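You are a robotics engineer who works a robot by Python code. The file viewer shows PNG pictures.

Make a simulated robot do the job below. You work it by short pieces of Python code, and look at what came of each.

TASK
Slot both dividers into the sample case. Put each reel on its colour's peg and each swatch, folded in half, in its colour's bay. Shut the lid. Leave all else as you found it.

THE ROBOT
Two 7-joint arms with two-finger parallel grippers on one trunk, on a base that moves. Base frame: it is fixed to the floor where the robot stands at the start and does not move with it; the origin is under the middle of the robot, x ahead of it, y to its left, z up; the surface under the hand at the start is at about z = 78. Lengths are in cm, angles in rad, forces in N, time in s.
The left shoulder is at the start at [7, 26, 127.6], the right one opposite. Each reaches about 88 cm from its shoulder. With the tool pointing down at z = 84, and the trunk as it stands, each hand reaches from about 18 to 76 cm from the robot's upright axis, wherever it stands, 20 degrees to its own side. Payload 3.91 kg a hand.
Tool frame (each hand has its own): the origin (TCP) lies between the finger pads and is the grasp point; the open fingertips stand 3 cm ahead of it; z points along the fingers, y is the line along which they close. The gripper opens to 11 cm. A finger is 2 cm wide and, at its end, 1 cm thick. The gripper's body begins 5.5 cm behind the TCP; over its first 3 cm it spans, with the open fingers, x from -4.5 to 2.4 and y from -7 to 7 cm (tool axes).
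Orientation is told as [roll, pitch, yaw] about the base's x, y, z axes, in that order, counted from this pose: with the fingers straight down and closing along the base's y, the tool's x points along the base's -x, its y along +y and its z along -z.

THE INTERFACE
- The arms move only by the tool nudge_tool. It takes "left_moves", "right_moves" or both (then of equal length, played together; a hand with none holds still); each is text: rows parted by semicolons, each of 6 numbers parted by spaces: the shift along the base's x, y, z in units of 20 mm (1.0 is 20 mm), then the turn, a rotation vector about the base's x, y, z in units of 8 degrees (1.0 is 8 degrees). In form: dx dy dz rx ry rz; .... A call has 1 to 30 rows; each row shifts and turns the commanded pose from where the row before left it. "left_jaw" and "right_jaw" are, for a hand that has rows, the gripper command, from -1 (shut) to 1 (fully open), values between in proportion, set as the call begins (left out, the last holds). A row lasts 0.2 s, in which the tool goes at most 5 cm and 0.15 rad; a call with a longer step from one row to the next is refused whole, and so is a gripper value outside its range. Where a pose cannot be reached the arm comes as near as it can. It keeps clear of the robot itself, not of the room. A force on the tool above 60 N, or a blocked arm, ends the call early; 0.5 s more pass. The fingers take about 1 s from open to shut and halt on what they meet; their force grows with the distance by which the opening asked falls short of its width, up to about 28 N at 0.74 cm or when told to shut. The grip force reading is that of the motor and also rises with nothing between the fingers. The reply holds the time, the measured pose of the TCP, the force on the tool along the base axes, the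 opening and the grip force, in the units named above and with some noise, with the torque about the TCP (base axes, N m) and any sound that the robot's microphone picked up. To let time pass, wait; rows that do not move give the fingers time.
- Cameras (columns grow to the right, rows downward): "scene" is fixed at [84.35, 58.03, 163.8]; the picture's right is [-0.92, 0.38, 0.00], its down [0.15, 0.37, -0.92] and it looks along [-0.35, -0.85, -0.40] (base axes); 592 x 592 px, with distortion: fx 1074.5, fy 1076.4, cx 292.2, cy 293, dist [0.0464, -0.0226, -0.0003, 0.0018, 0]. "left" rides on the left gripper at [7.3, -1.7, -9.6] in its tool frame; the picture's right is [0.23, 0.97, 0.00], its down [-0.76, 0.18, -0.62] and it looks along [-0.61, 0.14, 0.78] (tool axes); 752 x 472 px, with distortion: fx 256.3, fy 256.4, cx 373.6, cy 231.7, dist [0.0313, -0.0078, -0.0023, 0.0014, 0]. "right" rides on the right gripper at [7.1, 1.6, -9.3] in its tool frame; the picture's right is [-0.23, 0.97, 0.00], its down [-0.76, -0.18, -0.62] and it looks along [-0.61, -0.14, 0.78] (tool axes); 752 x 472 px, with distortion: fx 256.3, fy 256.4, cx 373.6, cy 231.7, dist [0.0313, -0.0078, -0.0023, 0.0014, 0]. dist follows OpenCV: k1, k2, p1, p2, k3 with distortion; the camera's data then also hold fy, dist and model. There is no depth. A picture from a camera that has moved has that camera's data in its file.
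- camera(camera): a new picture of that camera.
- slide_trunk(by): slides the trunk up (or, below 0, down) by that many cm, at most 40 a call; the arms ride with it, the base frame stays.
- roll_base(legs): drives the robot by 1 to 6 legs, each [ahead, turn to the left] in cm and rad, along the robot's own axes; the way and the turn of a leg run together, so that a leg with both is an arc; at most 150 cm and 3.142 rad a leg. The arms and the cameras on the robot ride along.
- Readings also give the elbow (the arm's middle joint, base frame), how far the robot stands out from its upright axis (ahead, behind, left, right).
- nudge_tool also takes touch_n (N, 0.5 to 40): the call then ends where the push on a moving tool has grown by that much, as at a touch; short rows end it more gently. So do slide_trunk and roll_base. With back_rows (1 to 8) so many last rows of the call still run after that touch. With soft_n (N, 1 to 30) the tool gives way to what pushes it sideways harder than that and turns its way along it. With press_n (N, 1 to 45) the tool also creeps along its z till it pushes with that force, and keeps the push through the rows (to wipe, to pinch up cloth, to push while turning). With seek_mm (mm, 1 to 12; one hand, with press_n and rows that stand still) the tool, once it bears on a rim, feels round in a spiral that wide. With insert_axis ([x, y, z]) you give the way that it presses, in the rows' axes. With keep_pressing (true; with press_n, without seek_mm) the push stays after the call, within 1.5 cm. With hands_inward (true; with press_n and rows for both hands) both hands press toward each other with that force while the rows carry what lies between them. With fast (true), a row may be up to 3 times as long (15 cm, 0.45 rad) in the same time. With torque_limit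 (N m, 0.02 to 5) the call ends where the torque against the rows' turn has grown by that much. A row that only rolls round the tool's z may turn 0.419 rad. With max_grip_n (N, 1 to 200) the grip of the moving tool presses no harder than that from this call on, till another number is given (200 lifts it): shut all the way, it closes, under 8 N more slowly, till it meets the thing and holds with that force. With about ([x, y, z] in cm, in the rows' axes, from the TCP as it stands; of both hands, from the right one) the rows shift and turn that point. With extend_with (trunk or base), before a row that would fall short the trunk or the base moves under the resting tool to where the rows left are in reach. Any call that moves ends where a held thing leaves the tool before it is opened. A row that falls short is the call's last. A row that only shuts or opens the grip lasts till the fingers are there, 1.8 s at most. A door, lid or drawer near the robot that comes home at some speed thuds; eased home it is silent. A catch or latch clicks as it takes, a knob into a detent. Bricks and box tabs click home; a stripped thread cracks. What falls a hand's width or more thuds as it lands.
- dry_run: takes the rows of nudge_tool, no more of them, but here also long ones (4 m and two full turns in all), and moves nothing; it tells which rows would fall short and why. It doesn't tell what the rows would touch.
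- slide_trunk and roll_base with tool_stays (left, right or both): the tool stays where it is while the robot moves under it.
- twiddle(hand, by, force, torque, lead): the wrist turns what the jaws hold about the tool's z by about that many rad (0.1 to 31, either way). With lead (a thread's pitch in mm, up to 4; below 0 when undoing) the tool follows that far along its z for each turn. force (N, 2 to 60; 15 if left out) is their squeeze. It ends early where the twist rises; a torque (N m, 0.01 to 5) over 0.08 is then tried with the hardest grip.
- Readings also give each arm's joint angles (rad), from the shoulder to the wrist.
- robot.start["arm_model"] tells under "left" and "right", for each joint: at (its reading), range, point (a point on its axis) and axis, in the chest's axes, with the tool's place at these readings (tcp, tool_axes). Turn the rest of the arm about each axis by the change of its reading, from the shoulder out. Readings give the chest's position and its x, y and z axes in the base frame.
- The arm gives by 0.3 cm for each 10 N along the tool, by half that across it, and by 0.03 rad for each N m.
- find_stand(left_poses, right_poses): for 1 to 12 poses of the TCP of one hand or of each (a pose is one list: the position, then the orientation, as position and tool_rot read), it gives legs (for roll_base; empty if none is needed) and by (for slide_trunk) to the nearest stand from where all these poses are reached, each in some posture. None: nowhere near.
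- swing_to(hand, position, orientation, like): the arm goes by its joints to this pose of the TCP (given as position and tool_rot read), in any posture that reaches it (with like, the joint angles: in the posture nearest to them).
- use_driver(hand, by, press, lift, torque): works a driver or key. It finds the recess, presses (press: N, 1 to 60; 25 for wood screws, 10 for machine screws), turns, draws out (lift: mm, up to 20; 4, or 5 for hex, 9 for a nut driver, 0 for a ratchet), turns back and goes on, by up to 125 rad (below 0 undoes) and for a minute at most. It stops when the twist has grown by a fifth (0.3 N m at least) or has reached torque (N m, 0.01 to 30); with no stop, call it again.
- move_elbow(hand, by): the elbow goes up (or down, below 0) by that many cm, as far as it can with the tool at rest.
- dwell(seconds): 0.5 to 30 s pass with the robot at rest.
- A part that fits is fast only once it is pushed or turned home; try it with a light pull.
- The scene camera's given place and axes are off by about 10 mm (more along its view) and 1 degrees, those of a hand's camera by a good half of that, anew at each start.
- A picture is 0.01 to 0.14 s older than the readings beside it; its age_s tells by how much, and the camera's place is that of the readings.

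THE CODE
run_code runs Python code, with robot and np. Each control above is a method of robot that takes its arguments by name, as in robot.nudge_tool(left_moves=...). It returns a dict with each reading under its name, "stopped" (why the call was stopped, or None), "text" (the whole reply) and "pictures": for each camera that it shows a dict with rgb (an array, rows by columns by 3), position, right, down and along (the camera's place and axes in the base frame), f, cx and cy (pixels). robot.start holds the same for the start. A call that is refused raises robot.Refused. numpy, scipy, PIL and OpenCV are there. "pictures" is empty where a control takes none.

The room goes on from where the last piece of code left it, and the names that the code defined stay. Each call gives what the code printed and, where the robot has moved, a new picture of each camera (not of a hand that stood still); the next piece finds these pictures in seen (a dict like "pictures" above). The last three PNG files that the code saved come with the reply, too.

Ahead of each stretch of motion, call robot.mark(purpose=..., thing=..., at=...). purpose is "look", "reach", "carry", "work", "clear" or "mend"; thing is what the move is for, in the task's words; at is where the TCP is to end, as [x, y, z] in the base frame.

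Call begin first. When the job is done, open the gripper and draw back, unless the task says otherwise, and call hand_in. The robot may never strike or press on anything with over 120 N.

Request:
begin()

```text
The code runs in /workdir/runs/start0.
t: 0.0
left_position: [45.55, -3.9, 122.96]
left_tool_rot: [0.0, 0.0, 0.0]
left_ft_force: [0.0, 0.0, 0.0]
left_torque: [0.0, 0.0, 0.0]
left_grip_width: 11.0
left_grasp_force: 0.0
left_joint angles: [2.573, -0.202, -2.293, 1.662, -0.483, 0.892, -2.702]
left_elbow: [28.4, 16.1, 157.3]
right_position: [39.21, -49.72, 112.67]
right_tool_rot: [0.0, 0.0, 0.0]
right_ft_force: [0.0, 0.0, 0.0]
right_torque: [0.0, 0.0, 0.0]
right_grip_width: 11.0
right_grasp_force: 0.1
right_joint angles: [-0.37, 2.126, 0.279, 2.061, -1.189, 0.38, 2.316]
right_elbow: [17.3, -57.7, 145.8]
trunk travel left (down, up): [-78.6, 15.4]
robot x, y, heading: [-0.3, -0.11, -0.001]
stands out: [51.0, 28.0, 33.0, 66.0]
chest position: [0.02, -0.03, 127.57]
chest axes: [[1.0, 0.0, -0.0001], [0.0, 1.0, 0.0003], [0.0001, -0.0003, 1.0]]
at 0 s; pictures: scene, right, left
```

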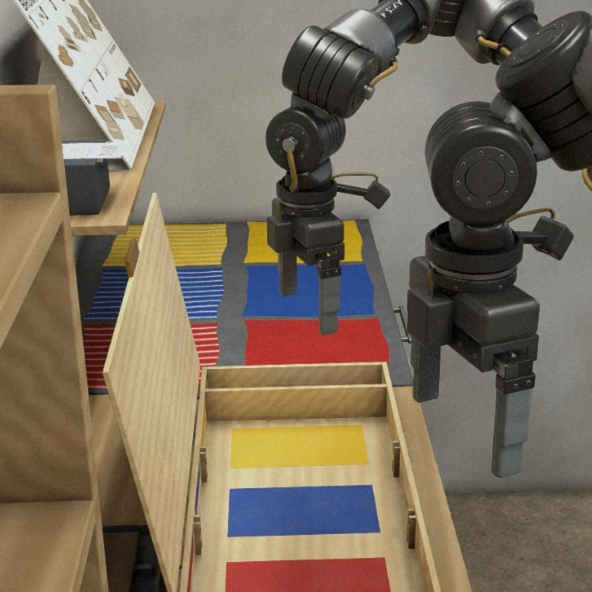

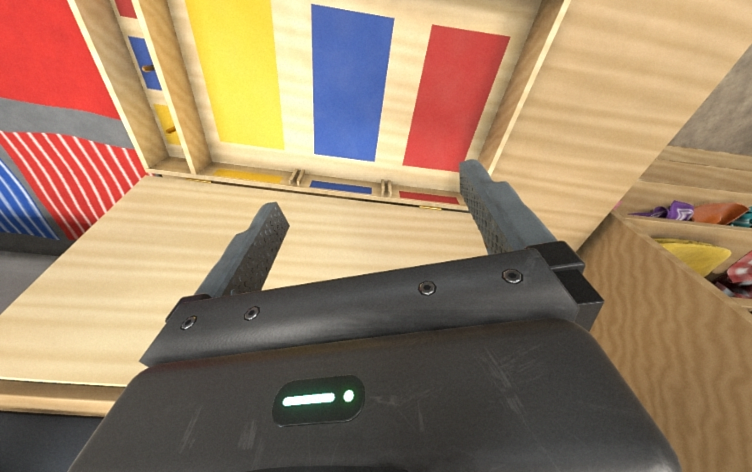

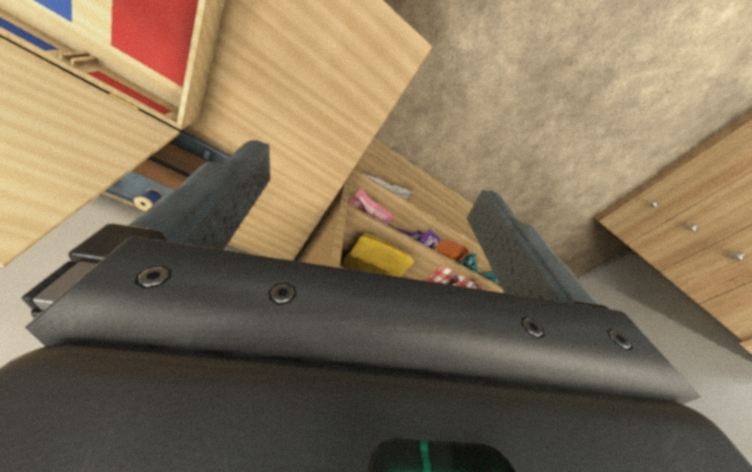

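```python
import numpy as np, cv2, os
from PIL import Image
print(robot.start.keys())
for k,v in robot.start['pictures'].items():
    print(k,{a:(b if a!='rgb' else b.shape) for a,b in v.items()})
print(robot.start['arm_model'])
print(robot.start['text'])
print(os.getcwd(), os.listdir('.'))
def save(im,name,scale=1,crop=None):
    a=im
    if crop: a=a[crop[1]:crop[3],crop[0]:crop[2]]
    a=cv2.resize(a,None,fx=scale,fy=scale,interpolation=cv2.INTER_CUBIC)
    Image.fromarray(a).save(name)
P=robot.start['pictures']
save(P['scene']['rgb'],'s0.png',2)
save(P['right']['rgb'],'r0.png',2)
save(P['left']['rgb'],'l0.png',2)
```

```text
dict_keys(['stopped', 'text', 't', 'left_position', 'left_tool_rot', 'left_ft_force', 'left_torque', 'left_grip_width', 'left_grasp_force', 'left_joint angles', 'left_elbow', 'right_position', 'right_tool_rot', 'right_ft_force', 'right_torque', 'right_grip_width', 'right_grasp_force', 'right_joint angles', 'right_elbow', 'trunk travel left (down, up)', 'robot x, y, heading', 'stands out', 'chest position', 'chest axes', 'pictures', 'arm_model'])
scene {'position': array([ 84.35,  58.03, 163.8 ]), 'right': array([-0.9232,  0.3843,  0.    ]), 'down': array([ 0.1543,  0.3707, -0.9158]), 'along': array([-0.3519, -0.8455, -0.4015]), 'f': 1074.5, 'cx': 292.2, 'cy': 293.0, 'fy': 1076.4, 'dist': array([ 0.0464, -0.0226, -0.0003,  0.0018,  0.    ]), 'model': 'radial', 'age_s': 0.083, 'rgb': (592, 592, 3)}
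right {'position': array([ 32.05, -48.06, 122.08]), 'right': array([2.253e-01, 9.743e-01, 7.000e-04]), 'down': array([ 0.7605, -0.1763,  0.6249]), 'along': array([ 0.6089, -0.1402, -0.7808]), 'f': 256.3, 'cx': 373.6, 'cy': 231.7, 'fy': 256.4, 'dist': array([ 0.0313, -0.0078, -0.0023,  0.0014,  0.    ]), 'model': 'radial', 'age_s': 0.03, 'rgb': (472, 752, 3)}
left {'position': array([ 38.38,  -5.63, 132.51]), 'right': array([-2.284e-01,  9.735e-01, -7.000e-04]), 'down': array([0.7604, 0.1788, 0.6243]), 'along': array([ 0.6079,  0.1421, -0.7811]), 'f': 256.3, 'cx': 373.6, 'cy': 231.7, 'fy': 256.4, 'dist': array([ 0.0313, -0.0078, -0.0023,  0.0014,  0.    ]), 'model': 'radial', 'age_s': 0.032, 'rgb': (472, 752, 3)}
{'left': {'at': [2.57314, -0.20298, -2.29266, 1.66086, -0.48346, 0.89256, -2.70194], 'range': [[-1.15192, 2.96706], [-0.40143, 2.56563], [-2.56563, 2.56563], [0.03491, 2.51327], [-1.46608, 1.46608], [-2.00713, 2.00713], [-3.00197, 3.00197]], 'point': [[6.98, 18.81, 0.0], [6.98, 26.05, 0.0], [12.97, 23.76, 9.37], [28.4, 16.15, 29.74], [40.05, -1.25, 19.27], [45.52, -3.83, 14.41], [45.52, -3.83, 8.91]], 'axis': [[0.0, -1.0, 0.0003], [-0.8428, 0.0001, 0.5382], [-0.5272, 0.2014, -0.8256], [0.7043, 0.6471, -0.2919], [-0.5678, 0.2667, -0.7788], [0.4256, 0.9049, -0.0004], [0.0001, 0.0004, 1.0]], 'slides': [False, False, False, False, False, False, False], 'tcp': [45.52, -3.83, -4.59], 'tool_axes': [[-1.0, 0.0, 0.0001], [0.0, 1.0, -0.0004], [-0.0001, -0.0004, -1.0]]}, 'right': {'at': [-0.37088, 2.12564, 0.27943, 2.06088, -1.18839, 0.38118, 2.31658], 'range': [[-1.15192, 2.96706], [-0.40143, 2.56563], [-2.56563, 2.56563], [0.03491, 2.51327], [-1.46608, 1.46608], [-2.00713, 2.00713], [-3.00197, 3.00197]], 'point': [[6.98, -18.75, 0.01], [6.98, -25.98, 0.02], [9.15, -35.63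, 5.59], [17.25, -57.69, 18.2], [37.2, -47.54, 11.33], [39.16, -49.66, 4.14], [39.17, -49.66, -1.36]], 'axis': [[0.0, -1.0, 0.0003], [-0.9321, 0.0001, 0.3623], [0.1908, -0.8499, 0.4912], [0.0389, 0.5066, 0.8613], [0.6301, -0.6814, 0.3723], [0.734, 0.6791, 0.0007], [0.0008, 0.0002, -1.0]], 'slides': [False, False, False, False, False, False, False], 'tcp': [39.18, -49.66, -14.86], 'tool_axes': [[-1.0, -0.0008, -0.0008], [-0.0008, 1.0, 0.0002], [0.0008, 0.0002, -1.0]]}}
t: 0.0
left_position: [45.55, -3.9, 122.96]
left_tool_rot: [0.0, 0.0, 0.0]
left_ft_force: [0.0, 0.0, 0.0]
left_torque: [0.0, 0.0, 0.0]
left_grip_width: 11.0
left_grasp_force: 0.0
left_joint angles: [2.573, -0.202, -2.293, 1.662, -0.483, 0.892, -2.702]
left_elbow: [28.4, 16.1, 157.3]
right_position: [39.21, -49.72, 112.67]
right_tool_rot: [0.0, 0.0, 0.0]
right_ft_force: [0.0, 0.0, 0.0]
right_torque: [0.0, 0.0, 0.0]
right_grip_width: 11.0
right_grasp_force: 0.1
right_joint angles: [-0.37, 2.126, 0.279, 2.061, -1.189, 0.38, 2.316]
right_elbow: [17.3, -57.7, 145.8]
trunk travel left (down, up): [-78.6, 15.4]
robot x, y, heading: [-0.3, -0.11, -0.001]
stands out: [51.0, 28.0, 33.0, 66.0]
chest position: [0.02, -0.03, 127.57]
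chest axes: [[1.0, 0.0, -0.0001], [0.0, 1.0, 0.0003], [0.0001, -0.0003, 1.0]]
/workdir/runs/start0 ['now.json', '.link', '.new', '.mark', '.shown', 'printed.txt', 'pics']
at 0 s; pictures: s0.png, r0.png, l0.png
```

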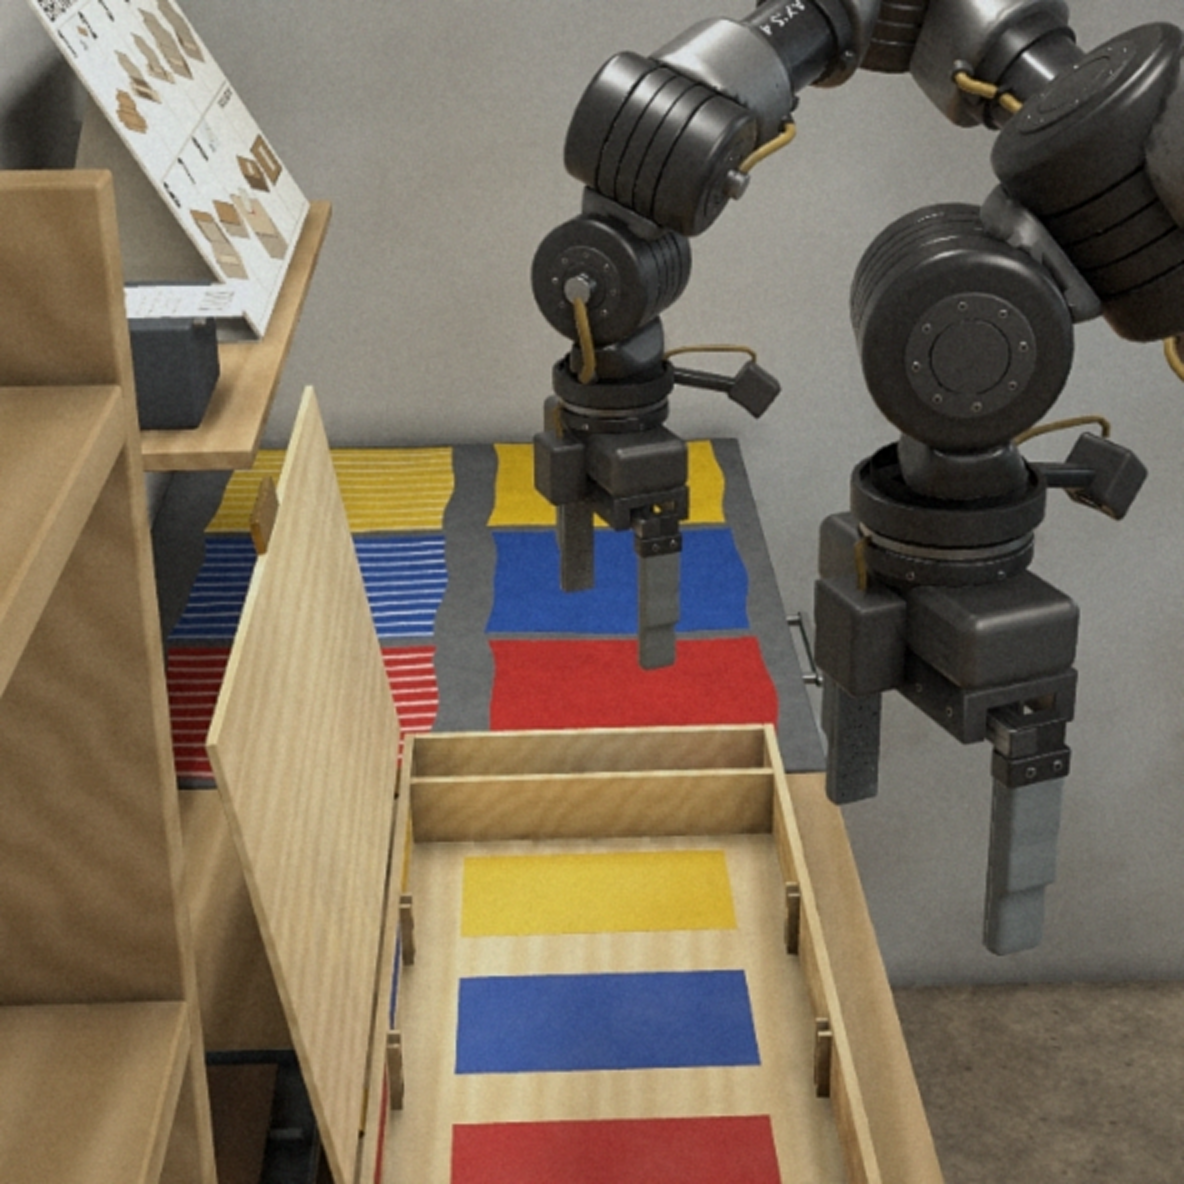

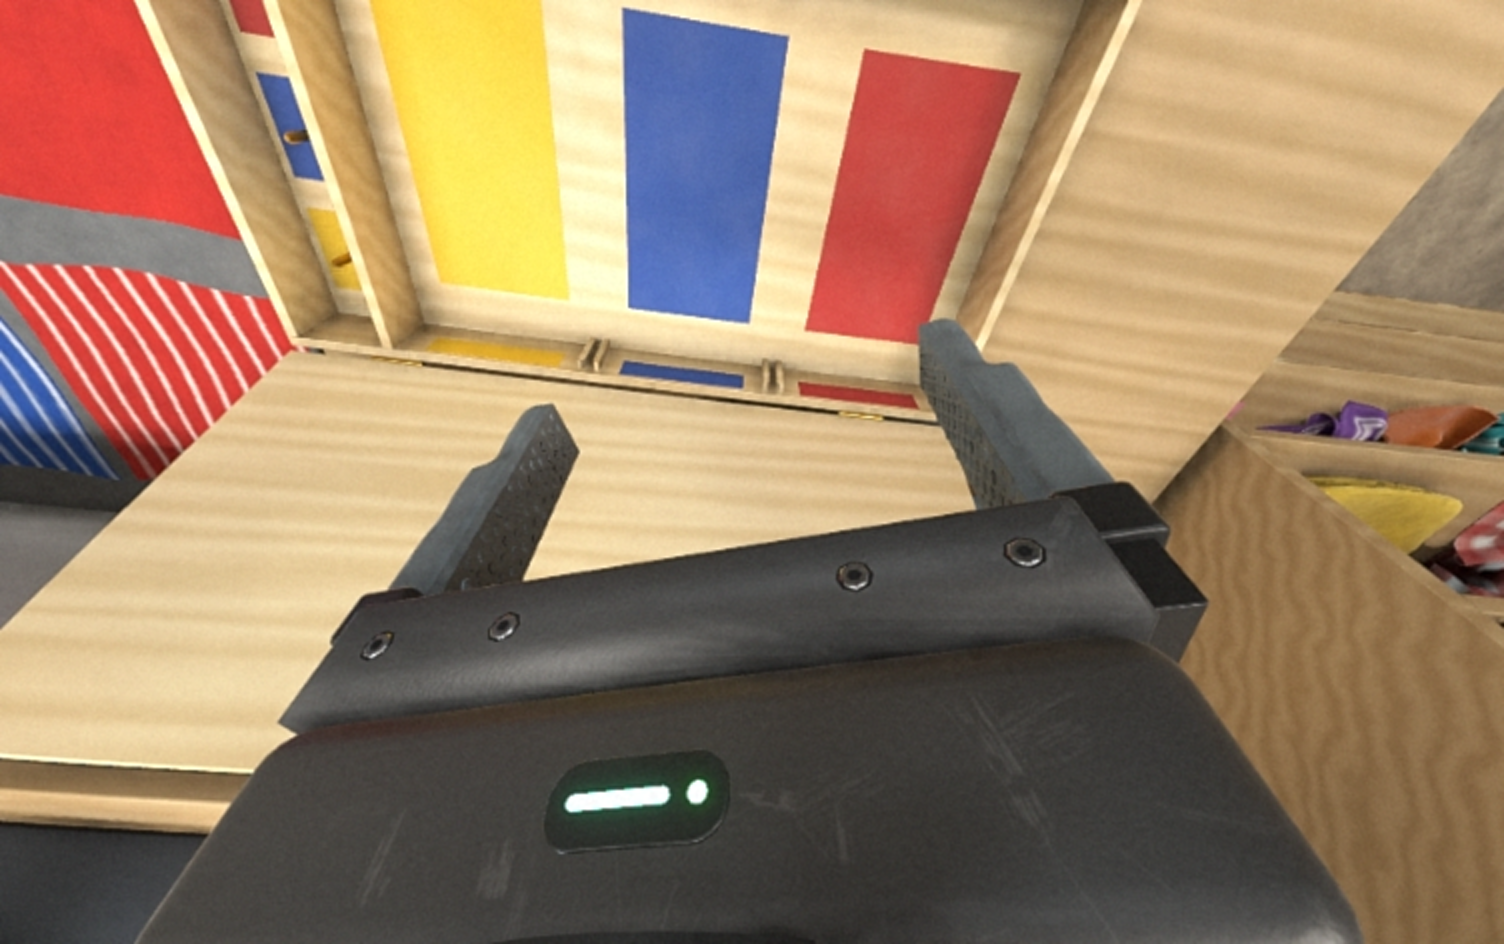

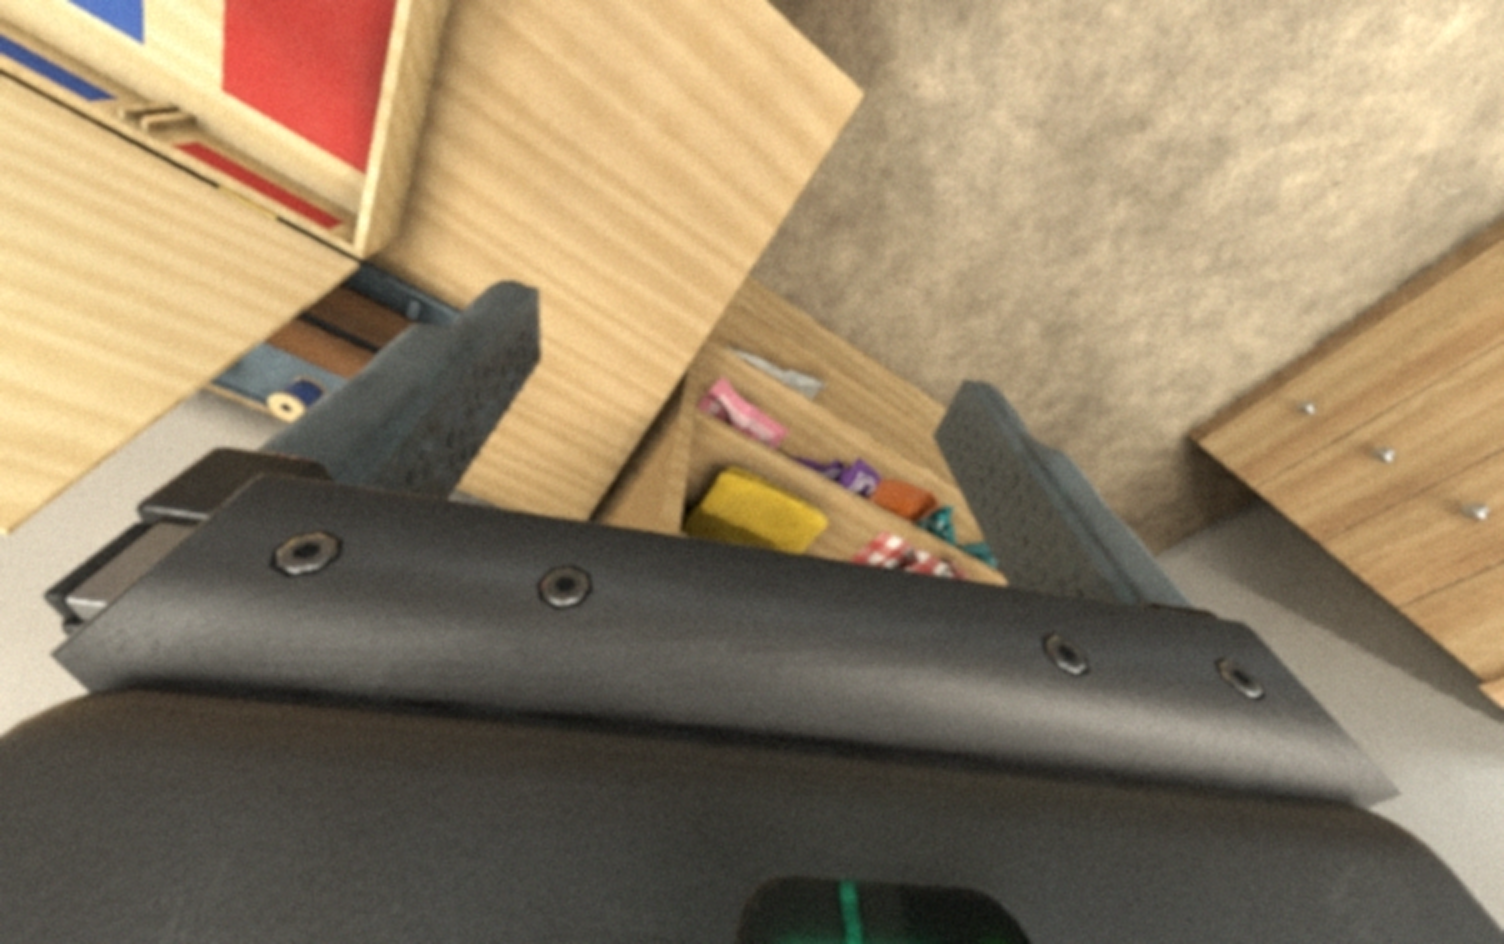

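```python
def K(c): return np.array([[c['f'],0,c['cx']],[0,c.get('fy',c['f']),c['cy']],[0,0,1.]])
def Rm(c): return np.stack([c['right'],c['down'],c['along']],1)
def ray(c,u,v):
    p=cv2.undistortPointsIter(np.array([[[u,v]]],float),K(c),np.array(c['dist'],float),None,None,(cv2.TERM_CRITERIA_COUNT|cv2.TERM_CRITERIA_EPS,100,1e-9))[0,0]
    d=Rm(c)@np.array([p[0],p[1],1]); return np.array(c['position'],float),d/np.linalg.norm(d)
def onz(c,u,v,z):
    o,d=ray(c,u,v); return o+d*(z-o[2])/d[2]
def onax(c,u,v,ax,val):
    o,d=ray(c,u,v); return o+d*(val-o[ax])/d[ax]
def proj(c,p):
    p=np.atleast_2d(np.array(p,float)); q=(p-c['position'])@Rm(c)
    uv,_=cv2.projectPoints(q,np.zeros(3),np.zeros(3),K(c),np.array(c['dist'],float)); return uv.reshape(-1,2)
def tri(*obs):
    A=np.zeros((3,3));b=np.zeros(3);rs=[]
    for c,u,v in obs:
        o,d=ray(c,u,v);M=np.eye(3)-np.outer(d,d);A+=M;b+=M@o;rs.append((o,M))
    p=np.linalg.solve(A,b); return p,[round(float(np.linalg.norm(M@(p-o))),2) for o,M in rs]
np.set_printoptions(precision=2,suppress=True,linewidth=160)
S,R0,L0=P['scene'],P['right'],P['left']
# blue patch corners
print('blue far -y',tri((S,459/2,977/2),(R0,629/2,308/2)))
print('blue far +y',tri((S,455/2,1073/2),(R0,750/2,323/2)))
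print('blue near -y',tri((S,745/2,969/2),(R0,623/2,9/2)))
print('blue near +y',tri((S,761/2,1063/2),(R0,788/2,36/2)))
print('red far -y',tri((S,453/2,1124/2),(R0,806/2,328/2),(L0,223/2,92/2)))
print('case far -y top',tri((S,406/2,735/2),(R0,293/2,343/2)))
print('lid top +y',tri((S,207/2,745/2),(L0,5/2,532/2)))
for n,(u,v) in dict(caseNearR=(773,725),caseFarR=(406,735)).items(): print(n,onz(S,u/2,v/2,86))
for n,(u,v) in dict(matfar=(737,438),matnear=(822,772),y1=(495,445),y2=(710,441),r1=(490,640),r2=(757,637),ys1=(255,450),ys2=(452,447),rs=(180,778)).items(): print(n,onz(S,u/2,v/2,78))
for n,(u,v) in dict(tablecorner=(862,93),reel=(287,405),d1=(345,290),d2=(270,340),tr=(460,310),tableedge=(590,520)).items(): print(n,onz(L0,u/2,v/2,78))
save(L0['rgb'],'a.png',6,(60,100,280,280))
save(S['rgb'],'b.png',5,(60,450,260,592))
save(S['rgb'],'c.png',4,(0,0,200,260))
```

```text
blue far -y (array([ 45.24, -60.71,  80.46]), [1.03, 1.03])
blue far +y (array([ 48.93, -51.3 ,  79.92]), [1.07, 1.07])
blue near -y (array([ 27.37, -54.28,  80.03]), [1.63, 1.63])
blue near +y (array([ 30.89, -44.76,  79.57]), [1.56, 1.56])
red far -y (array([ 50.93, -46.69,  79.78]), [1.26, 0.8, 0.56])
case far -y top (array([ 40.76, -83.36,  87.1 ]), [0.48, 0.48])
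lid top +y (array([ 65.27, -36.92, 114.  ]), [0.44, 0.44])
caseNearR [ 12.92 -75.06  86.  ]
caseFarR [ 40.07 -84.52  86.  ]
matfar [ -24.1  -155.77   78.  ]
matnear [  5.7  -79.65  78.  ]
y1 [   3.06 -164.49   78.  ]
y2 [ -20.72 -156.06   78.  ]
r1 [  22.2  -114.41   78.  ]
r2 [  -1.28 -105.36   78.  ]
ys1 [  29.38 -173.58   78.  ]
ys2 [   7.92 -165.78   78.  ]
rs [ 55.12 -99.11  78.  ]
tablecorner [39.26  4.57 78.  ]
reel [ 84.97 -52.95  78.  ]
d1 [ 67.8  -42.56  78.  ]
d2 [ 75.96 -52.07  78.  ]
tr [ 67.21 -31.09  78.  ]
tableedge [ 96.71 -16.07  78.  ]
at 0 s; pictures: a.png, b.png, c.png
```

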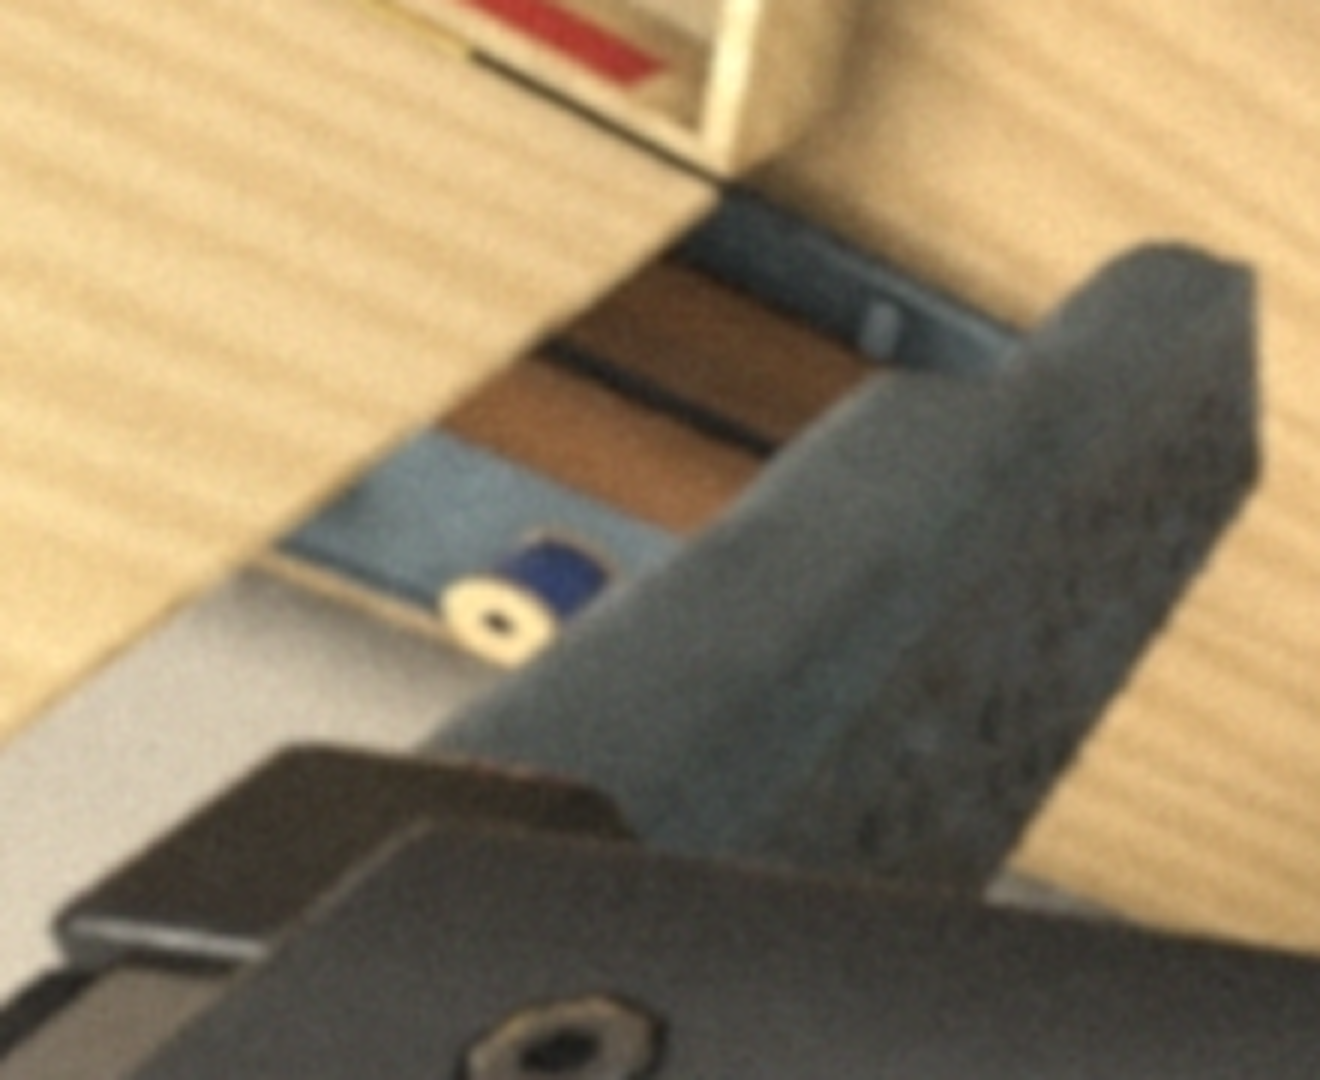

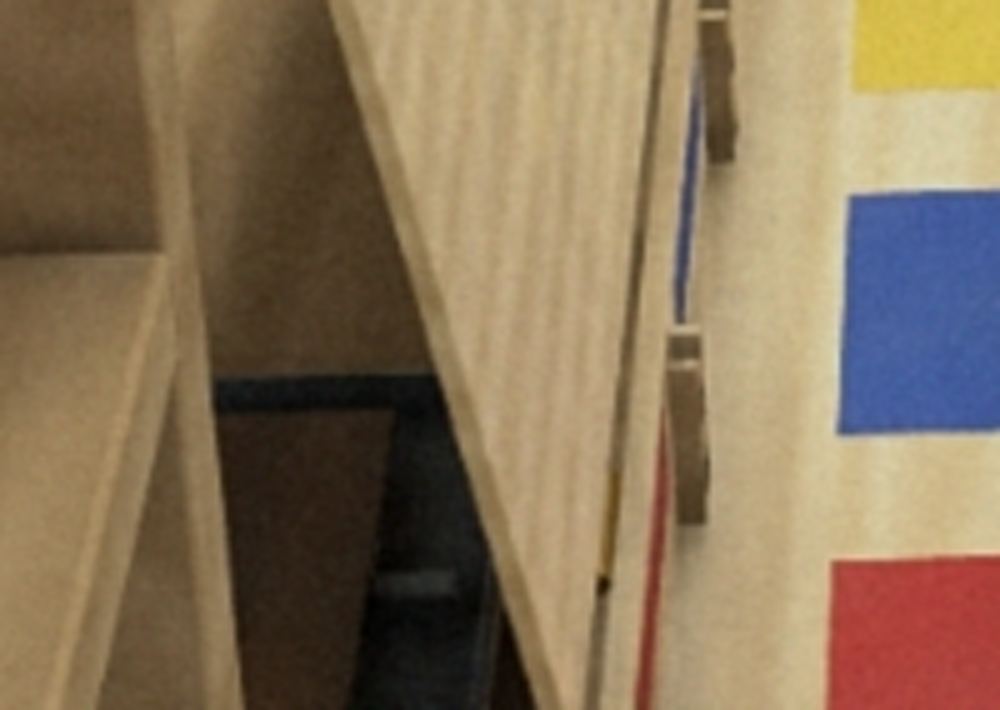

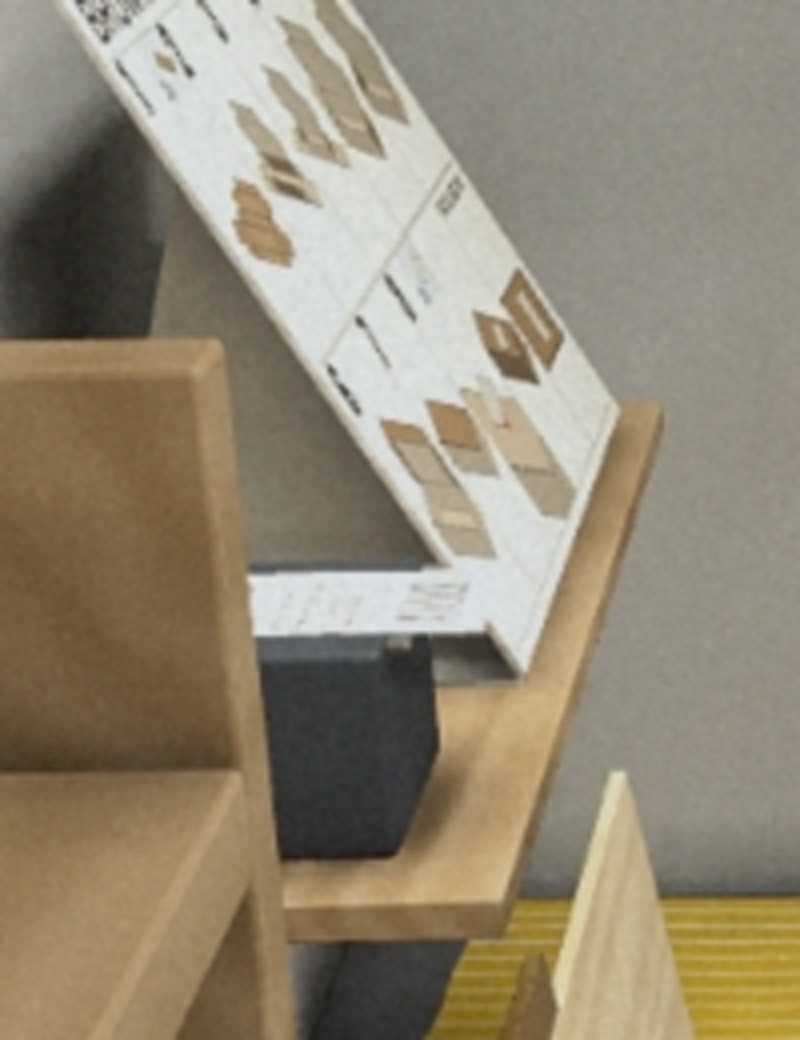

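```python
TH=np.radians(-21.0)
def RT(th=None):
    th=TH if th is None else th
    return np.array([[np.cos(th),-np.sin(th),0],[np.sin(th),np.cos(th),0],[0,0,1]])
def toT(p): return np.array(p,float)@RT()
def toB(p): return np.array(p,float)@RT().T
def planeline(c,uv1,uv2):
    o,d1=ray(c,*uv1);_,d2=ray(c,*uv2);n=np.cross(d1,d2);return o,n/np.linalg.norm(n)
def hit(c,u,v,pl):
    o,d=ray(c,u,v);return o+d*((pl[0]-o)@pl[1])/(d@pl[1])
def onT(c,u,v,ax,val):
    o,d=ray(c,u,v);o=toT(o);d=toT(d);return o+d*(val-o[ax])/d[ax]
pl=planeline(R0,(0,790/2),(228/2,803/2))
print('wall shelf',toT(hit(S,254/2,452/2,pl)),toT(hit(S,331/2,203/2,pl)))
pl=planeline(R0,(0,762/2),(250/2,772/2))
print('lid top',toT(hit(S,207/2,745/2,pl)),toT(hit(S,310/2,387/2,pl)))
for uv in [(862,93),(770,0),(690,365),(590,520)]: print('table L',onT(L0,uv[0]/2,uv[1]/2,2,78))
for uv in [(1504,82),(1225,420),(1152,500)]: print('table R',onT(R0,uv[0]/2,uv[1]/2,2,78))
for uv in [(737,438),(822,772),(942,1180),(180,790),(172,470)]: print('table S',onT(S,uv[0]/2,uv[1]/2,2,78))
for uv in [(107,173),(120,385),(185,1000),(215,1180)]: print('shelf unit S',onT(S,uv[0]/2,uv[1]/2,1,20))
for uv in [(690,380),(685,530)]: print('shelf unit L',onT(L0,uv[0]/2,uv[1]/2,1,19))
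for uv in [(1225,425),(1504,655)]: print('shelf unit R',onT(R0,uv[0]/2,uv[1]/2,1,19))
for uv in [(1193,437),(1504,215),(1160,552),(1240,512)]: print('cab floor L',onT(L0,uv[0]/2,uv[1]/2,2,0))
for uv in [(890,985),(1184,975)]: print('wall floor S',onT(S,uv[0]/2,uv[1]/2,2,0))
for uv in [(207,1050),(295,1048),(278,1064),(272,1135),(300,1135)]: print('tray S',onT(S,uv[0]/2,uv[1]/2,2,80))
for uv in [(287,405),(345,290),(270,340),(460,310),(365,262),(205,385),(413,310),(455,495)]: print('tray L',onT(L0,uv[0]/2,uv[1]/2,2,80))
for uv in [(293,343),(358,250)]: print(onT(R0,uv[0]/2,uv[1]/2,2,87),onT(L0,uv[0]/2,uv[1]/2,2,87))
print(toT(robot.start['left_position']),toT(robot.start['right_position']))
```

```text
wall shelf [ 76.62 -54.06 113.3 ] [  77.2  -126.83  112.83]
lid top [ 74.53 -13.57 112.2 ] [ 74.1  -68.4  113.15]
table L [35.01 18.33 78.  ]
table L [34.73  8.44 78.  ]
table L [65.43 19.05 78.  ]
table L [96.04 19.66 78.  ]
table R [42.5  17.64 78.  ]
table R [69.96 18.58 78.  ]
table R [81.09 18.3  78.  ]
table S [  33.32 -154.06   78.  ]
table S [ 33.86 -72.32  78.  ]
table S [ 33.28 -20.8   78.  ]
table S [ 86.68 -70.74  78.  ]
table S [  98.28 -145.16   78.  ]
shelf unit S [ 70.46  20.   149.2 ]
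shelf unit S [ 70.66  20.   142.56]
shelf unit S [ 70.33  20.   119.73]
shelf unit S [ 69.79  20.   111.85]
shelf unit L [64.49 19.   82.97]
shelf unit L [ 60.71  19.   108.59]
shelf unit R [70.51 19.   78.02]
shelf unit R [ 71.11  19.   103.33]
cab floor L [ 38.98 176.97   0.  ]
cab floor L [-33.98 172.15   0.  ]
cab floor L [ 73.82 220.34   0.  ]
cab floor L [ 47.12 222.58   0.  ]
wall floor S [  10.57 -155.89    0.  ]
wall floor S [ -29.04 -157.38    0.  ]
tray S [ 79.25 -32.4   80.  ]
tray S [ 73.56 -32.44  80.  ]
tray S [ 74.49 -30.75  80.  ]
tray S [ 74.11 -23.59  80.  ]
tray S [ 72.4  -23.53  80.  ]
tray L [ 96.09 -17.98  80.  ]
tray L [ 77.06 -14.55  80.  ]
tray L [ 87.68 -20.29  80.  ]
tray L [72.56 -4.45 80.  ]
tray L [ 72.87 -13.38  80.  ]
tray L [ 98.29 -25.86  80.  ]
tray L [75.35 -8.46 80.  ]
tray L [99.76  2.09 80.  ]
[ 68.51 -63.73  87.  ] [ 80.16 -14.67  87.  ]
[ 60.95 -56.96  87.  ] [ 67.47 -11.11  87.  ]
[ 43.92  12.68 122.96] [ 54.42 -32.37 112.67]
at 0 s; pictures: none, as the robot has not moved
```

```python
from scipy.spatial.transform import Rotation as Rot
from scipy.optimize import least_squares
AM=robot.start['arm_model']
def rv(v): return Rot.from_rotvec(v).as_matrix()
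def rod(a,t):
    x,y,z=a;c=np.cos(t);s=np.sin(t);C=1-c
    return np.array([[c+x*x*C,x*y*C-z*s,x*z*C+y*s],[y*x*C+z*s,c+y*y*C,y*z*C-x*s],[z*x*C-y*s,z*y*C+x*s,c+z*z*C]])
AMn={h:dict(at=np.array(m['at']),pt=np.array(m['point']),ax=np.array(m['axis'])/np.linalg.norm(m['axis'],axis=1)[:,None],tcp=np.array(m['tcp']),T=np.array(m['tool_axes']).T,rng=np.array(m['range'])) for h,m in AM.items()}
def fk(h,q):
    m=AMn[h];R=np.eye(3);t=np.zeros(3);pts=[];axs=[]
    for i in range(7):
        p=R@m['pt'][i]+t;a=R@m['ax'][i];pts.append(p);axs.append(a)
        Q=rod(a,q[i]-m['at'][i]);R=Q@R;t=Q@(t-p)+p
    return R@m['tcp']+t,R@m['T'],np.array(pts),np.array(axs)
R00=np.diag([-1.,1,-1])
def rpy2R(r): return Rot.from_euler('xyz',r).as_matrix()@R00
def R2rpy(R): return Rot.from_matrix(R@R00.T).as_euler('xyz')
for h in ('left','right'):
    for q in ([0]*7,[0,0,0,1.57,0,0,0],[0.8,0.3,0,1.2,0,0,0]):
        p,R,pts,axs=fk(h,q);print(h,q,p,'\n',R.T.ravel(),'\n',pts.ravel(),'\n',axs.ravel())
print(robot.dry_run(left_moves="0 0 0 0 0 -5")['text'])
import inspect
print([m for m in dir(robot) if not m.startswith('_')])
```

```text
left [0, 0, 0, 0, 0, 0, 0] [  6.97  26.03 -87.81] 
 [-1.  0. -0.  0.  1. -0.  0. -0. -1.] 
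 [  6.98  18.81   0.     6.98  26.05  -0.     6.98  26.04 -11.36  10.07  26.04 -37.84   6.98  26.03 -61.05   6.97  26.03 -68.81   6.97  26.03 -74.31] 
 [ 0. -1.  0.  1. -0.  0. -0.  0.  1.  0. -1.  0.  1.  0.  0.  0. -1.  0. -0.  0.  1.]
left [0, 0, 0, 1.57, 0, 0, 0] [ 60.04  26.05 -40.98] 
 [-0. -0. -1. -0.  1. -0.  1.  0. -0.] 
 [  6.98  18.81   0.     6.98  26.05  -0.     6.98  26.04 -11.36  10.07  26.04 -37.84  33.28  26.03 -40.96  41.04  26.04 -40.97  46.54  26.04 -40.98] 
 [ 0. -1.  0.  1. -0.  0. -0.  0.  1.  0. -1.  0.  0.  0.  1.  0. -1.  0. -1. -0.  0.]
left [0.8, 0.3, 0, 1.2, 0, 0, 0] [81.12 43.44 -4.34] 
 [ 0.39  0.28 -0.88 -0.21  0.96  0.21  0.9   0.11  0.43] 
 [  6.98  18.81   0.     6.98  26.05  -0.    14.76  29.4   -7.56  35.07  37.22 -22.97  57.1   40.56 -15.78  64.06  41.4  -12.47  69.    41.99 -10.12] 
 [ 0.   -1.    0.    0.7   0.    0.72 -0.69 -0.3   0.67  0.21 -0.96 -0.21 -0.39 -0.28  0.88  0.21 -0.96 -0.21 -0.9  -0.11 -0.43]
right [0, 0, 0, 0, 0, 0, 0] [  7.   -26.   -87.78] 
 [-1.  0. -0.  0.  1. -0.  0. -0. -1.] 
 [  6.98 -18.75   0.01   6.98 -25.98   0.02   6.98 -25.98 -11.33  10.09 -25.98 -37.82   7.   -25.99 -61.03   7.   -25.99 -68.78   7.   -25.99 -74.28] 
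 [ 0. -1.  0. -1. -0. -0.  0. -0. -1. -0. -1.  0. -1.  0. -0. -0. -1.  0.  0. -0. -1.]
right [0, 0, 0, 1.57, 0, 0, 0] [ 60.05 -25.99 -40.95] 
 [-0. -0. -1.  0.  1. -0.  1. -0. -0.] 
 [  6.98 -18.75   0.01   6.98 -25.98   0.02   6.98 -25.98 -11.33  10.09 -25.98 -37.82  33.3  -25.99 -40.93  41.05 -25.98 -40.94  46.55 -25.99 -40.94] 
 [ 0. -1.  0. -1. -0. -0.  0. -0. -1. -0. -1.  0. -0. -0. -1. -0. -1.  0.  1. -0. -0.]
right [0.8, 0.3, 0, 1.2, 0, 0, 0] [ 81.12 -43.36  -4.3 ] 
 [ 0.39 -0.28 -0.88  0.21  0.96 -0.21  0.9  -0.11  0.43] 
 [  6.98 -18.75   0.01   6.97 -25.98   0.02  14.76 -29.33  -7.54  35.08 -37.16 -22.93  57.11 -40.5  -15.73  64.06 -41.32 -12.42  69.   -41.92 -10.07] 
 [ 0.   -1.    0.   -0.7  -0.   -0.72  0.69 -0.3  -0.67 -0.21 -0.96  0.21  0.39 -0.28 -0.88 -0.21 -0.96  0.21  0.9  -0.11  0.43]
left hand would fall short: row 1 (row 1: the arm would meet the robot's body; short by 0.0 cm and 0.227 rad; another posture of the arm reaches the last pose; with extend_with the robot looks for a place from which the rows are in reach)
['Refused', 'start']
at 0 s; pictures: scene
```

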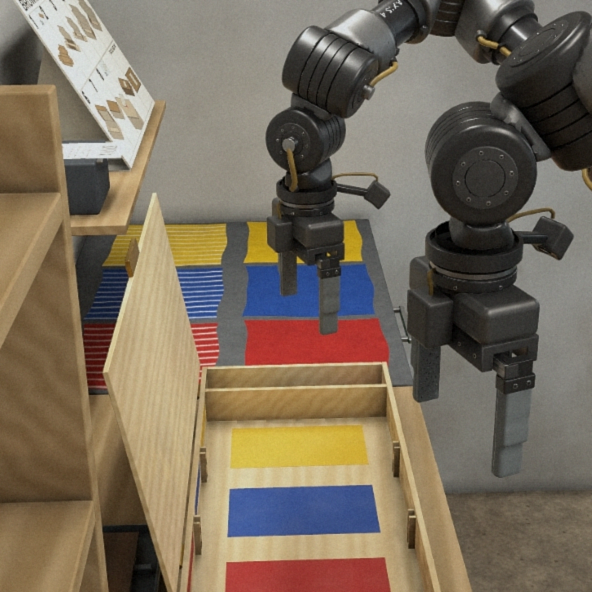

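```python
def ik(h,p,R,q0,wq=0.02,iters=60):
    m=AMn[h];q=np.array(q0,float).copy();lo,hi=m['rng'][:,0]+0.02,m['rng'][:,1]-0.02
    for it in range(iters):
        P_,R_,pts,axs=fk(h,q)
        e=np.r_[(p-P_)/30,Rot.from_matrix(R@R_.T).as_rotvec()]
        if np.linalg.norm(e)<2e-4: return q,True
        J=np.vstack([np.cross(axs,P_-pts).T/30,axs.T])
        free=np.ones(7,bool)
        for k in range(3):
            Jf=J*free;dq=Jf.T@np.linalg.solve(Jf@Jf.T+wq**2*np.eye(6),e)
            bad=((q<=lo+1e-6)&(dq<0))|((q>=hi-1e-6)&(dq>0))
            if not bad.any():break
            free&=~bad
        n=np.abs(dq).max()
        if n>0.4:dq*=0.4/n
        q=np.clip(q+dq,lo,hi)
    return q,False
def chestT(st):  # st=(a,b,heading rel. table,chest z) -> R,t in table frame
    return RT(st[2]),np.array([st[0],st[1],st[3]])
def spheres(h,q,st):
    p,R,pts,axs=fk(h,q);S_=[]
    for t in np.linspace(0,1,7):S_.append((*(pts[1]*(1-t)+pts[3]*t),6.0))
    for t in np.linspace(0.2,1,5):S_.append((*(pts[3]*(1-t)+pts[4]*t),5.2))
    S_.append((*pts[4],6.0));S_.append((*pts[5],5.8));S_.append((*(p-R[:,2]*14),4.5))
    for y in(-4.5,0,4.5):S_.append((*(p+R@np.array([-1,y,-8.5])),3.5))
    S_.append((*(p+R@np.array([8.2,-1.9 if h=='left' else 1.9,-10.8])),2.6))
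    S_=np.array(S_);Rc,tc=chestT(st);S_[:,:3]=S_[:,:3]@Rc.T+tc;return S_
def dbox(P_,lo,hi):
    d=np.maximum(np.array(lo)-P_,P_-np.array(hi));return np.linalg.norm(np.maximum(d,0),axis=1)+np.minimum(d.max(1),0)
LID=dict(a=67.5,z=87.,ang=np.radians(14),L=29.,b0=-67,b1=-11.5,on=True)
def clear(S_):
    P_=S_[:,:3];r=S_[:,3];o={}
    o['table']=dbox(P_,(34,-156,0),(99,18.5,78))
    o['case']=dbox(P_,(38,-66,78),(68,-11.5,87))
    o['wshelf']=dbox(P_,(76.5,-128,111),(99,-53,150))
    o['unit']=dbox(P_,(69.5,18.5,0),(100,100,150))
    o['wall']=np.minimum(99-P_[:,0],P_[:,1]+155)
    if LID['on']:
        s,c=np.sin(LID['ang']),np.cos(LID['ang']);da=P_[:,0]-LID['a'];dz=P_[:,2]-LID['z']
        Q=np.c_[da*c-dz*s,P_[:,1],da*s+dz*c];o['lid']=dbox(Q,(0,LID['b0'],0),(1,LID['b1'],LID['L']))
    res={k:(v-r) for k,v in o.items()}
    k=min(res,key=lambda k:res[k].min());return round(float(res[k].min()),1),k,int(res[k].argmin())
rng_=np.random.default_rng(0)
def sols(h,pT,RTool,st,n=25,seeds=None):
    Rc,tc=chestT(st);p=Rc.T@(np.array(pT,float)-tc);R=Rc.T@RTool;out=[];m=AMn[h]
    for i in range(n):
        q0=rng_.uniform(m['rng'][:,0],m['rng'][:,1]) if seeds is None else seeds[i%len(seeds)]+rng_.normal(0,.3,7)*(i>=len(seeds))
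        q,ok=ik(h,p,R,q0)
        if ok and all(np.abs(q-o[0]).max()>0.2 for o in out):
            mar=np.minimum(q-m['rng'][:,0],m['rng'][:,1]-q).min()
            out.append((q,clear(spheres(h,q,st)),round(float(mar),2),spheres(h,q,st)[6,:3]))
    out.sort(key=lambda o:-o[1][0]);return out
def Rt(yaw=0,tilt=(0,0,0)): # table frame: yaw (deg) then tilt rotvec (deg)
    return rv(np.radians(tilt))@RT(np.radians(yaw))@R00
import time;t0=time.time()
for st in [(2,0,np.radians(-30),112),(2,5,np.radians(-45),115),(2,10,np.radians(-70),115),(2,10,np.radians(-90),115)]:
    print('stand',st)
    for nm,p,R in [('div1',(77.5,-9,81),Rt(-90,(-15,0,0))),('div2',(86,-9,81),Rt(-90,(-15,0,0))),('reel',(92,-17,82),Rt(0,(0,-35,0))),('reelv',(92,-17,82),Rt(-45))]:
        o=sols('left',p,R,st,12);print(' ',nm,len(o),o[:1])
print(time.time()-t0)
```

```text
stand (2, 0, np.float64(-0.5235987755982988), 112)
  div1 0 []
  div2 0 []
  reel 0 []
  reelv 0 []
stand (2, 5, np.float64(-0.7853981633974483), 115)
  div1 7 [(array([ 1.21,  0.75, -1.05,  0.95, -1.42, -0.21,  0.87]), (1.8, 'lid', 15), 0.04, array([ 62.13,  15.4 , 106.07]))]
  div2 4 [(array([ 1.26,  0.5 ,  0.11,  0.08, -0.86, -1.18, -0.46]), (5.0, 'wall', 17), 0.05, array([ 61.32,   8.64, 107.87]))]
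  reel 4 [(array([ 1.28,  0.3 , -0.74,  0.18, -0.47, -0.85,  1.36]), (-2.7, 'lid', 10), 0.14, array([ 57.29,  -0.32, 106.74]))]
  reelv 0 []
stand (2, 10, np.float64(-1.2217304763960306), 115)
  div1 4 [(array([2.08, 0.75, 2.55, 1.53, 0.48, 0.29, 2.07]), (1.8, 'lid', 15), 0.02, array([ 62.61,  -1.31, 125.77]))]
  div2 5 [(array([ 0.76,  0.59,  1.21,  0.96, -0.95, -1.9 , -0.65]), (5.0, 'wall', 17), 0.11, array([58.2 ,  0.23, 94.17]))]
  reel 6 [(array([ 0.63,  0.8 ,  0.08,  1.  , -0.62, -1.3 ,  1.39]), (0.9, 'lid', 10), 0.71, array([60.74,  4.96, 95.74]))]
  reelv 0 []
stand (2, 10, np.float64(-1.5707963267948966), 115)
  div1 3 [(array([2.95, 1.16, 1.81, 1.61, 0.24, 0.33, 1.75]), (1.8, 'lid', 15), 0.02, array([ 63.97,  -0.09, 126.9 ]))]
  div2 7 [(array([-0.76,  1.27,  1.02,  0.78, -1.44, -0.09,  0.52]), (5.0, 'wall', 17), 0.02, array([ 64.94,   7.96, 107.5 ]))]
  reel 10 [(array([-0.19,  1.08,  0.78,  1.09, -1.06, -1.07,  1.89]), (1.0, 'lid', 10), 0.4, array([62.46,  3.81, 98.97]))]
  reelv 2 [(array([ 0.72,  1.2 ,  0.76,  0.16, -0.43, -1.45, -0.09]), (-2.4, 'lid', 8), 0.13, array([ 64.09,  -6.39, 107.64]))]
1.893681526184082
at 0 s; pictures: none, as the robot has not moved
```

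```python
def show(o,k=8):
    for q,c,m,e in o[:k]: print('   ',q,c,m,'elbow',e)
for st in [(2,3,np.radians(-55),118),(2,8,np.radians(-70),118)]:
    print(st)
    for nm,p,R in [('div1',(78,-8,81),Rt(-90,(-15,0,0))),('div2',(86,-8,81),Rt(-90,(-15,0,0)))]:
        o=sols('left',p,R,st,30);print(' ',nm);show(o,12)
st0=(0,0,np.radians(21),127.57)
print('look');show(sols('left',toT((35,45,117)),Rt(-20),st0,30),30)
```

```text
(2, 3, np.float64(-0.9599310885968813), 118)
  div1
    [ 0.59  0.23  0.76  1.43  0.01 -1.97 -1.38] (2.8, 'lid', 15) 0.04 elbow [48.8   0.18 89.09]
    [1.66 0.33 2.22 1.29 1.1  0.06 2.45] (2.8, 'lid', 15) 0.35 elbow [ 59.39  -8.09 119.33]
    [ 1.47  0.24  1.87  1.19  1.41 -0.22  2.64] (1.3, 'lid', 9) 0.06 elbow [ 57.66 -10.19 113.58]
    [ 0.88  1.08 -0.79  1.2  -1.38 -0.19  0.91] (0.3, 'unit', 6) 0.09 elbow [ 63.35  17.04 106.96]
    [ 1.18  1.15 -1.37  1.28 -1.15  0.02  1.05] (-0.8, 'unit', 6) 0.32 elbow [ 64.41  17.42 111.65]
    [ 1.56  1.14 -2.02  1.35 -0.88  0.19  1.22] (-1.1, 'unit', 6) 0.55 elbow [ 65.06  16.33 116.5 ]
  div2
    [1.61 0.61 2.55 0.78 0.95 0.46 2.54] (5.0, 'wall', 17) 0.02 elbow [ 63.52   0.79 116.59]
    [ 1.21  0.82 -0.77  0.23 -1.36 -0.31  0.21] (5.0, 'wall', 17) 0.1 elbow [ 63.93   5.52 110.4 ]
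    [ 1.29  0.9  -1.39  0.52 -1.26  0.17  0.57] (5.0, 'wall', 17) 0.21 elbow [ 64.41   7.58 111.21]
    [ 0.77  0.4   0.7   1.    0.11 -1.77 -1.49] (4.6, 'lid', 10) 0.24 elbow [55.48  1.04 95.09]
    [ 1.67  0.92 -2.55  0.94 -0.52  0.61  1.33] (4.6, 'unit', 6) 0.02 elbow [ 65.16   8.82 117.94]
    [ 1.51  0.95 -2.08  0.82 -0.88  0.5   1.01] (4.1, 'unit', 6) 0.48 elbow [ 65.08   9.4  115.  ]
    [ 0.92  0.44  0.5   0.73  1.04 -1.68 -2.29] (0.9, 'lid', 10) 0.33 elbow [57.95 -0.88 99.76]
    [ 1.02  0.45  0.58  0.57  1.21 -1.54 -2.5 ] (0.1, 'lid', 9) 0.25 elbow [ 59.14  -1.9  102.8 ]
(2, 8, np.float64(-1.2217304763960306), 118)
  div1
    [2.   0.81 2.54 1.5  0.54 0.25 2.04] (2.8, 'lid', 15) 0.02 elbow [ 63.76  -2.23 126.09]
    [-1.13  2.33 -0.59  1.5   0.52  0.26  2.03] (2.8, 'lid', 15) 0.02 elbow [ 63.84  -1.93 126.18]
    [1.8  0.65 2.3  1.44 0.93 0.12 2.26] (2.8, 'lid', 15) 0.26 elbow [ 61.81  -7.96 122.56]
    [-0.91  1.81  0.18  1.49 -0.57  0.25  1.41] (-0.7, 'unit', 6) 0.24 elbow [ 66.5   14.08 121.36]
    [ 0.22  1.34 -0.27  1.36 -1.26 -0.08  1.03] (-1.5, 'unit', 6) 0.21 elbow [ 65.    18.16 109.35]
    [ 1.99  1.43 -2.55  1.47 -0.77  0.19  1.3 ] (-2.0, 'unit', 6) 0.02 elbow [ 66.4   16.03 118.53]
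    [ 1.61  1.47 -2.07  1.45 -0.87  0.14  1.24] (-2.4, 'unit', 6) 0.5 elbow [ 66.25  16.87 116.8 ]
  div2
    [1.73 0.86 2.5  0.99 0.86 0.42 2.37] (5.0, 'wall', 17) 0.06 elbow [ 64.94  -1.4  119.32]
    [ 0.6   0.53  1.    1.13  0.02 -1.84 -1.44] (4.6, 'lid', 10) 0.17 elbow [55.62 -0.22 93.22]
    [ 0.74  1.16 -0.4   0.65 -1.42 -0.25  0.47] (3.5, 'unit', 6) 0.05 elbow [ 65.48   9.87 107.98]
    [ 0.86  1.24 -0.82  0.76 -1.3   0.01  0.63] (2.6, 'unit', 6) 0.17 elbow [ 65.99  10.7  110.06]
    [ 0.61  0.58  0.79  1.05  0.65 -1.84 -1.92] (2.2, 'lid', 10) 0.16 elbow [56.68  0.08 94.29]
    [ 0.98  1.28 -1.11  0.82 -1.2   0.15  0.74] (2.1, 'unit', 6) 0.26 elbow [ 66.27  11.06 111.53]
    [ 1.46  1.31 -1.97  0.97 -0.9   0.39  1.02] (1.9, 'unit', 6) 0.56 elbow [ 66.74  11.1  115.46]
    [ 1.1   1.3  -1.35  0.87 -1.13  0.23  0.82] (1.9, 'unit', 6) 0.34 elbow [ 66.44  11.22 112.65]
    [ 1.24  1.31 -1.58  0.91 -1.04  0.3   0.89] (1.8, 'unit', 6) 0.42 elbow [ 66.58  11.26 113.75]
    [ 0.66  0.63  0.68  0.94  1.   -1.84 -2.2 ] (1.4, 'lid', 10) 0.17 elbow [57.97 -0.27 96.05]
look
    [-0.31  2.04  0.56  2.28 -1.42  0.47  1.8 ] (47.0, 'unit', 17) 0.05 elbow [ -6.98  60.5  144.59]
    [-0.15  2.55 -0.15  2.28 -0.64  0.49  1.82] (47.0, 'unit', 17) 0.02 elbow [ -3.42  49.76 157.81]
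    [-0.2   2.16  0.32  2.28 -1.22  0.48  1.8 ] (47.0, 'unit', 17) 0.24 elbow [ -7.17  58.2  148.49]
    [-0.14  2.36  0.05  2.28 -0.92  0.49  1.81] (47.0, 'unit', 17) 0.2 elbow [ -5.96  53.98 153.91]
    [ 2.81  1.11 -2.55  2.28 -1.44  0.47  1.8 ] (47.0, 'unit', 17) 0.02 elbow [ -6.9   60.75 144.11]
    [ 2.46 -0.14  2.01  2.28  0.78  0.49  1.85] (42.5, 'unit', 6) 0.23 elbow [ 21.39  33.56 156.03]
    [ 2.02 -0.2   1.44  2.28  1.44  0.47  1.86] (33.1, 'unit', 6) 0.03 elbow [ 30.37  34.62 144.27]
at 0 s; pictures: none, as the robot has not moved
```

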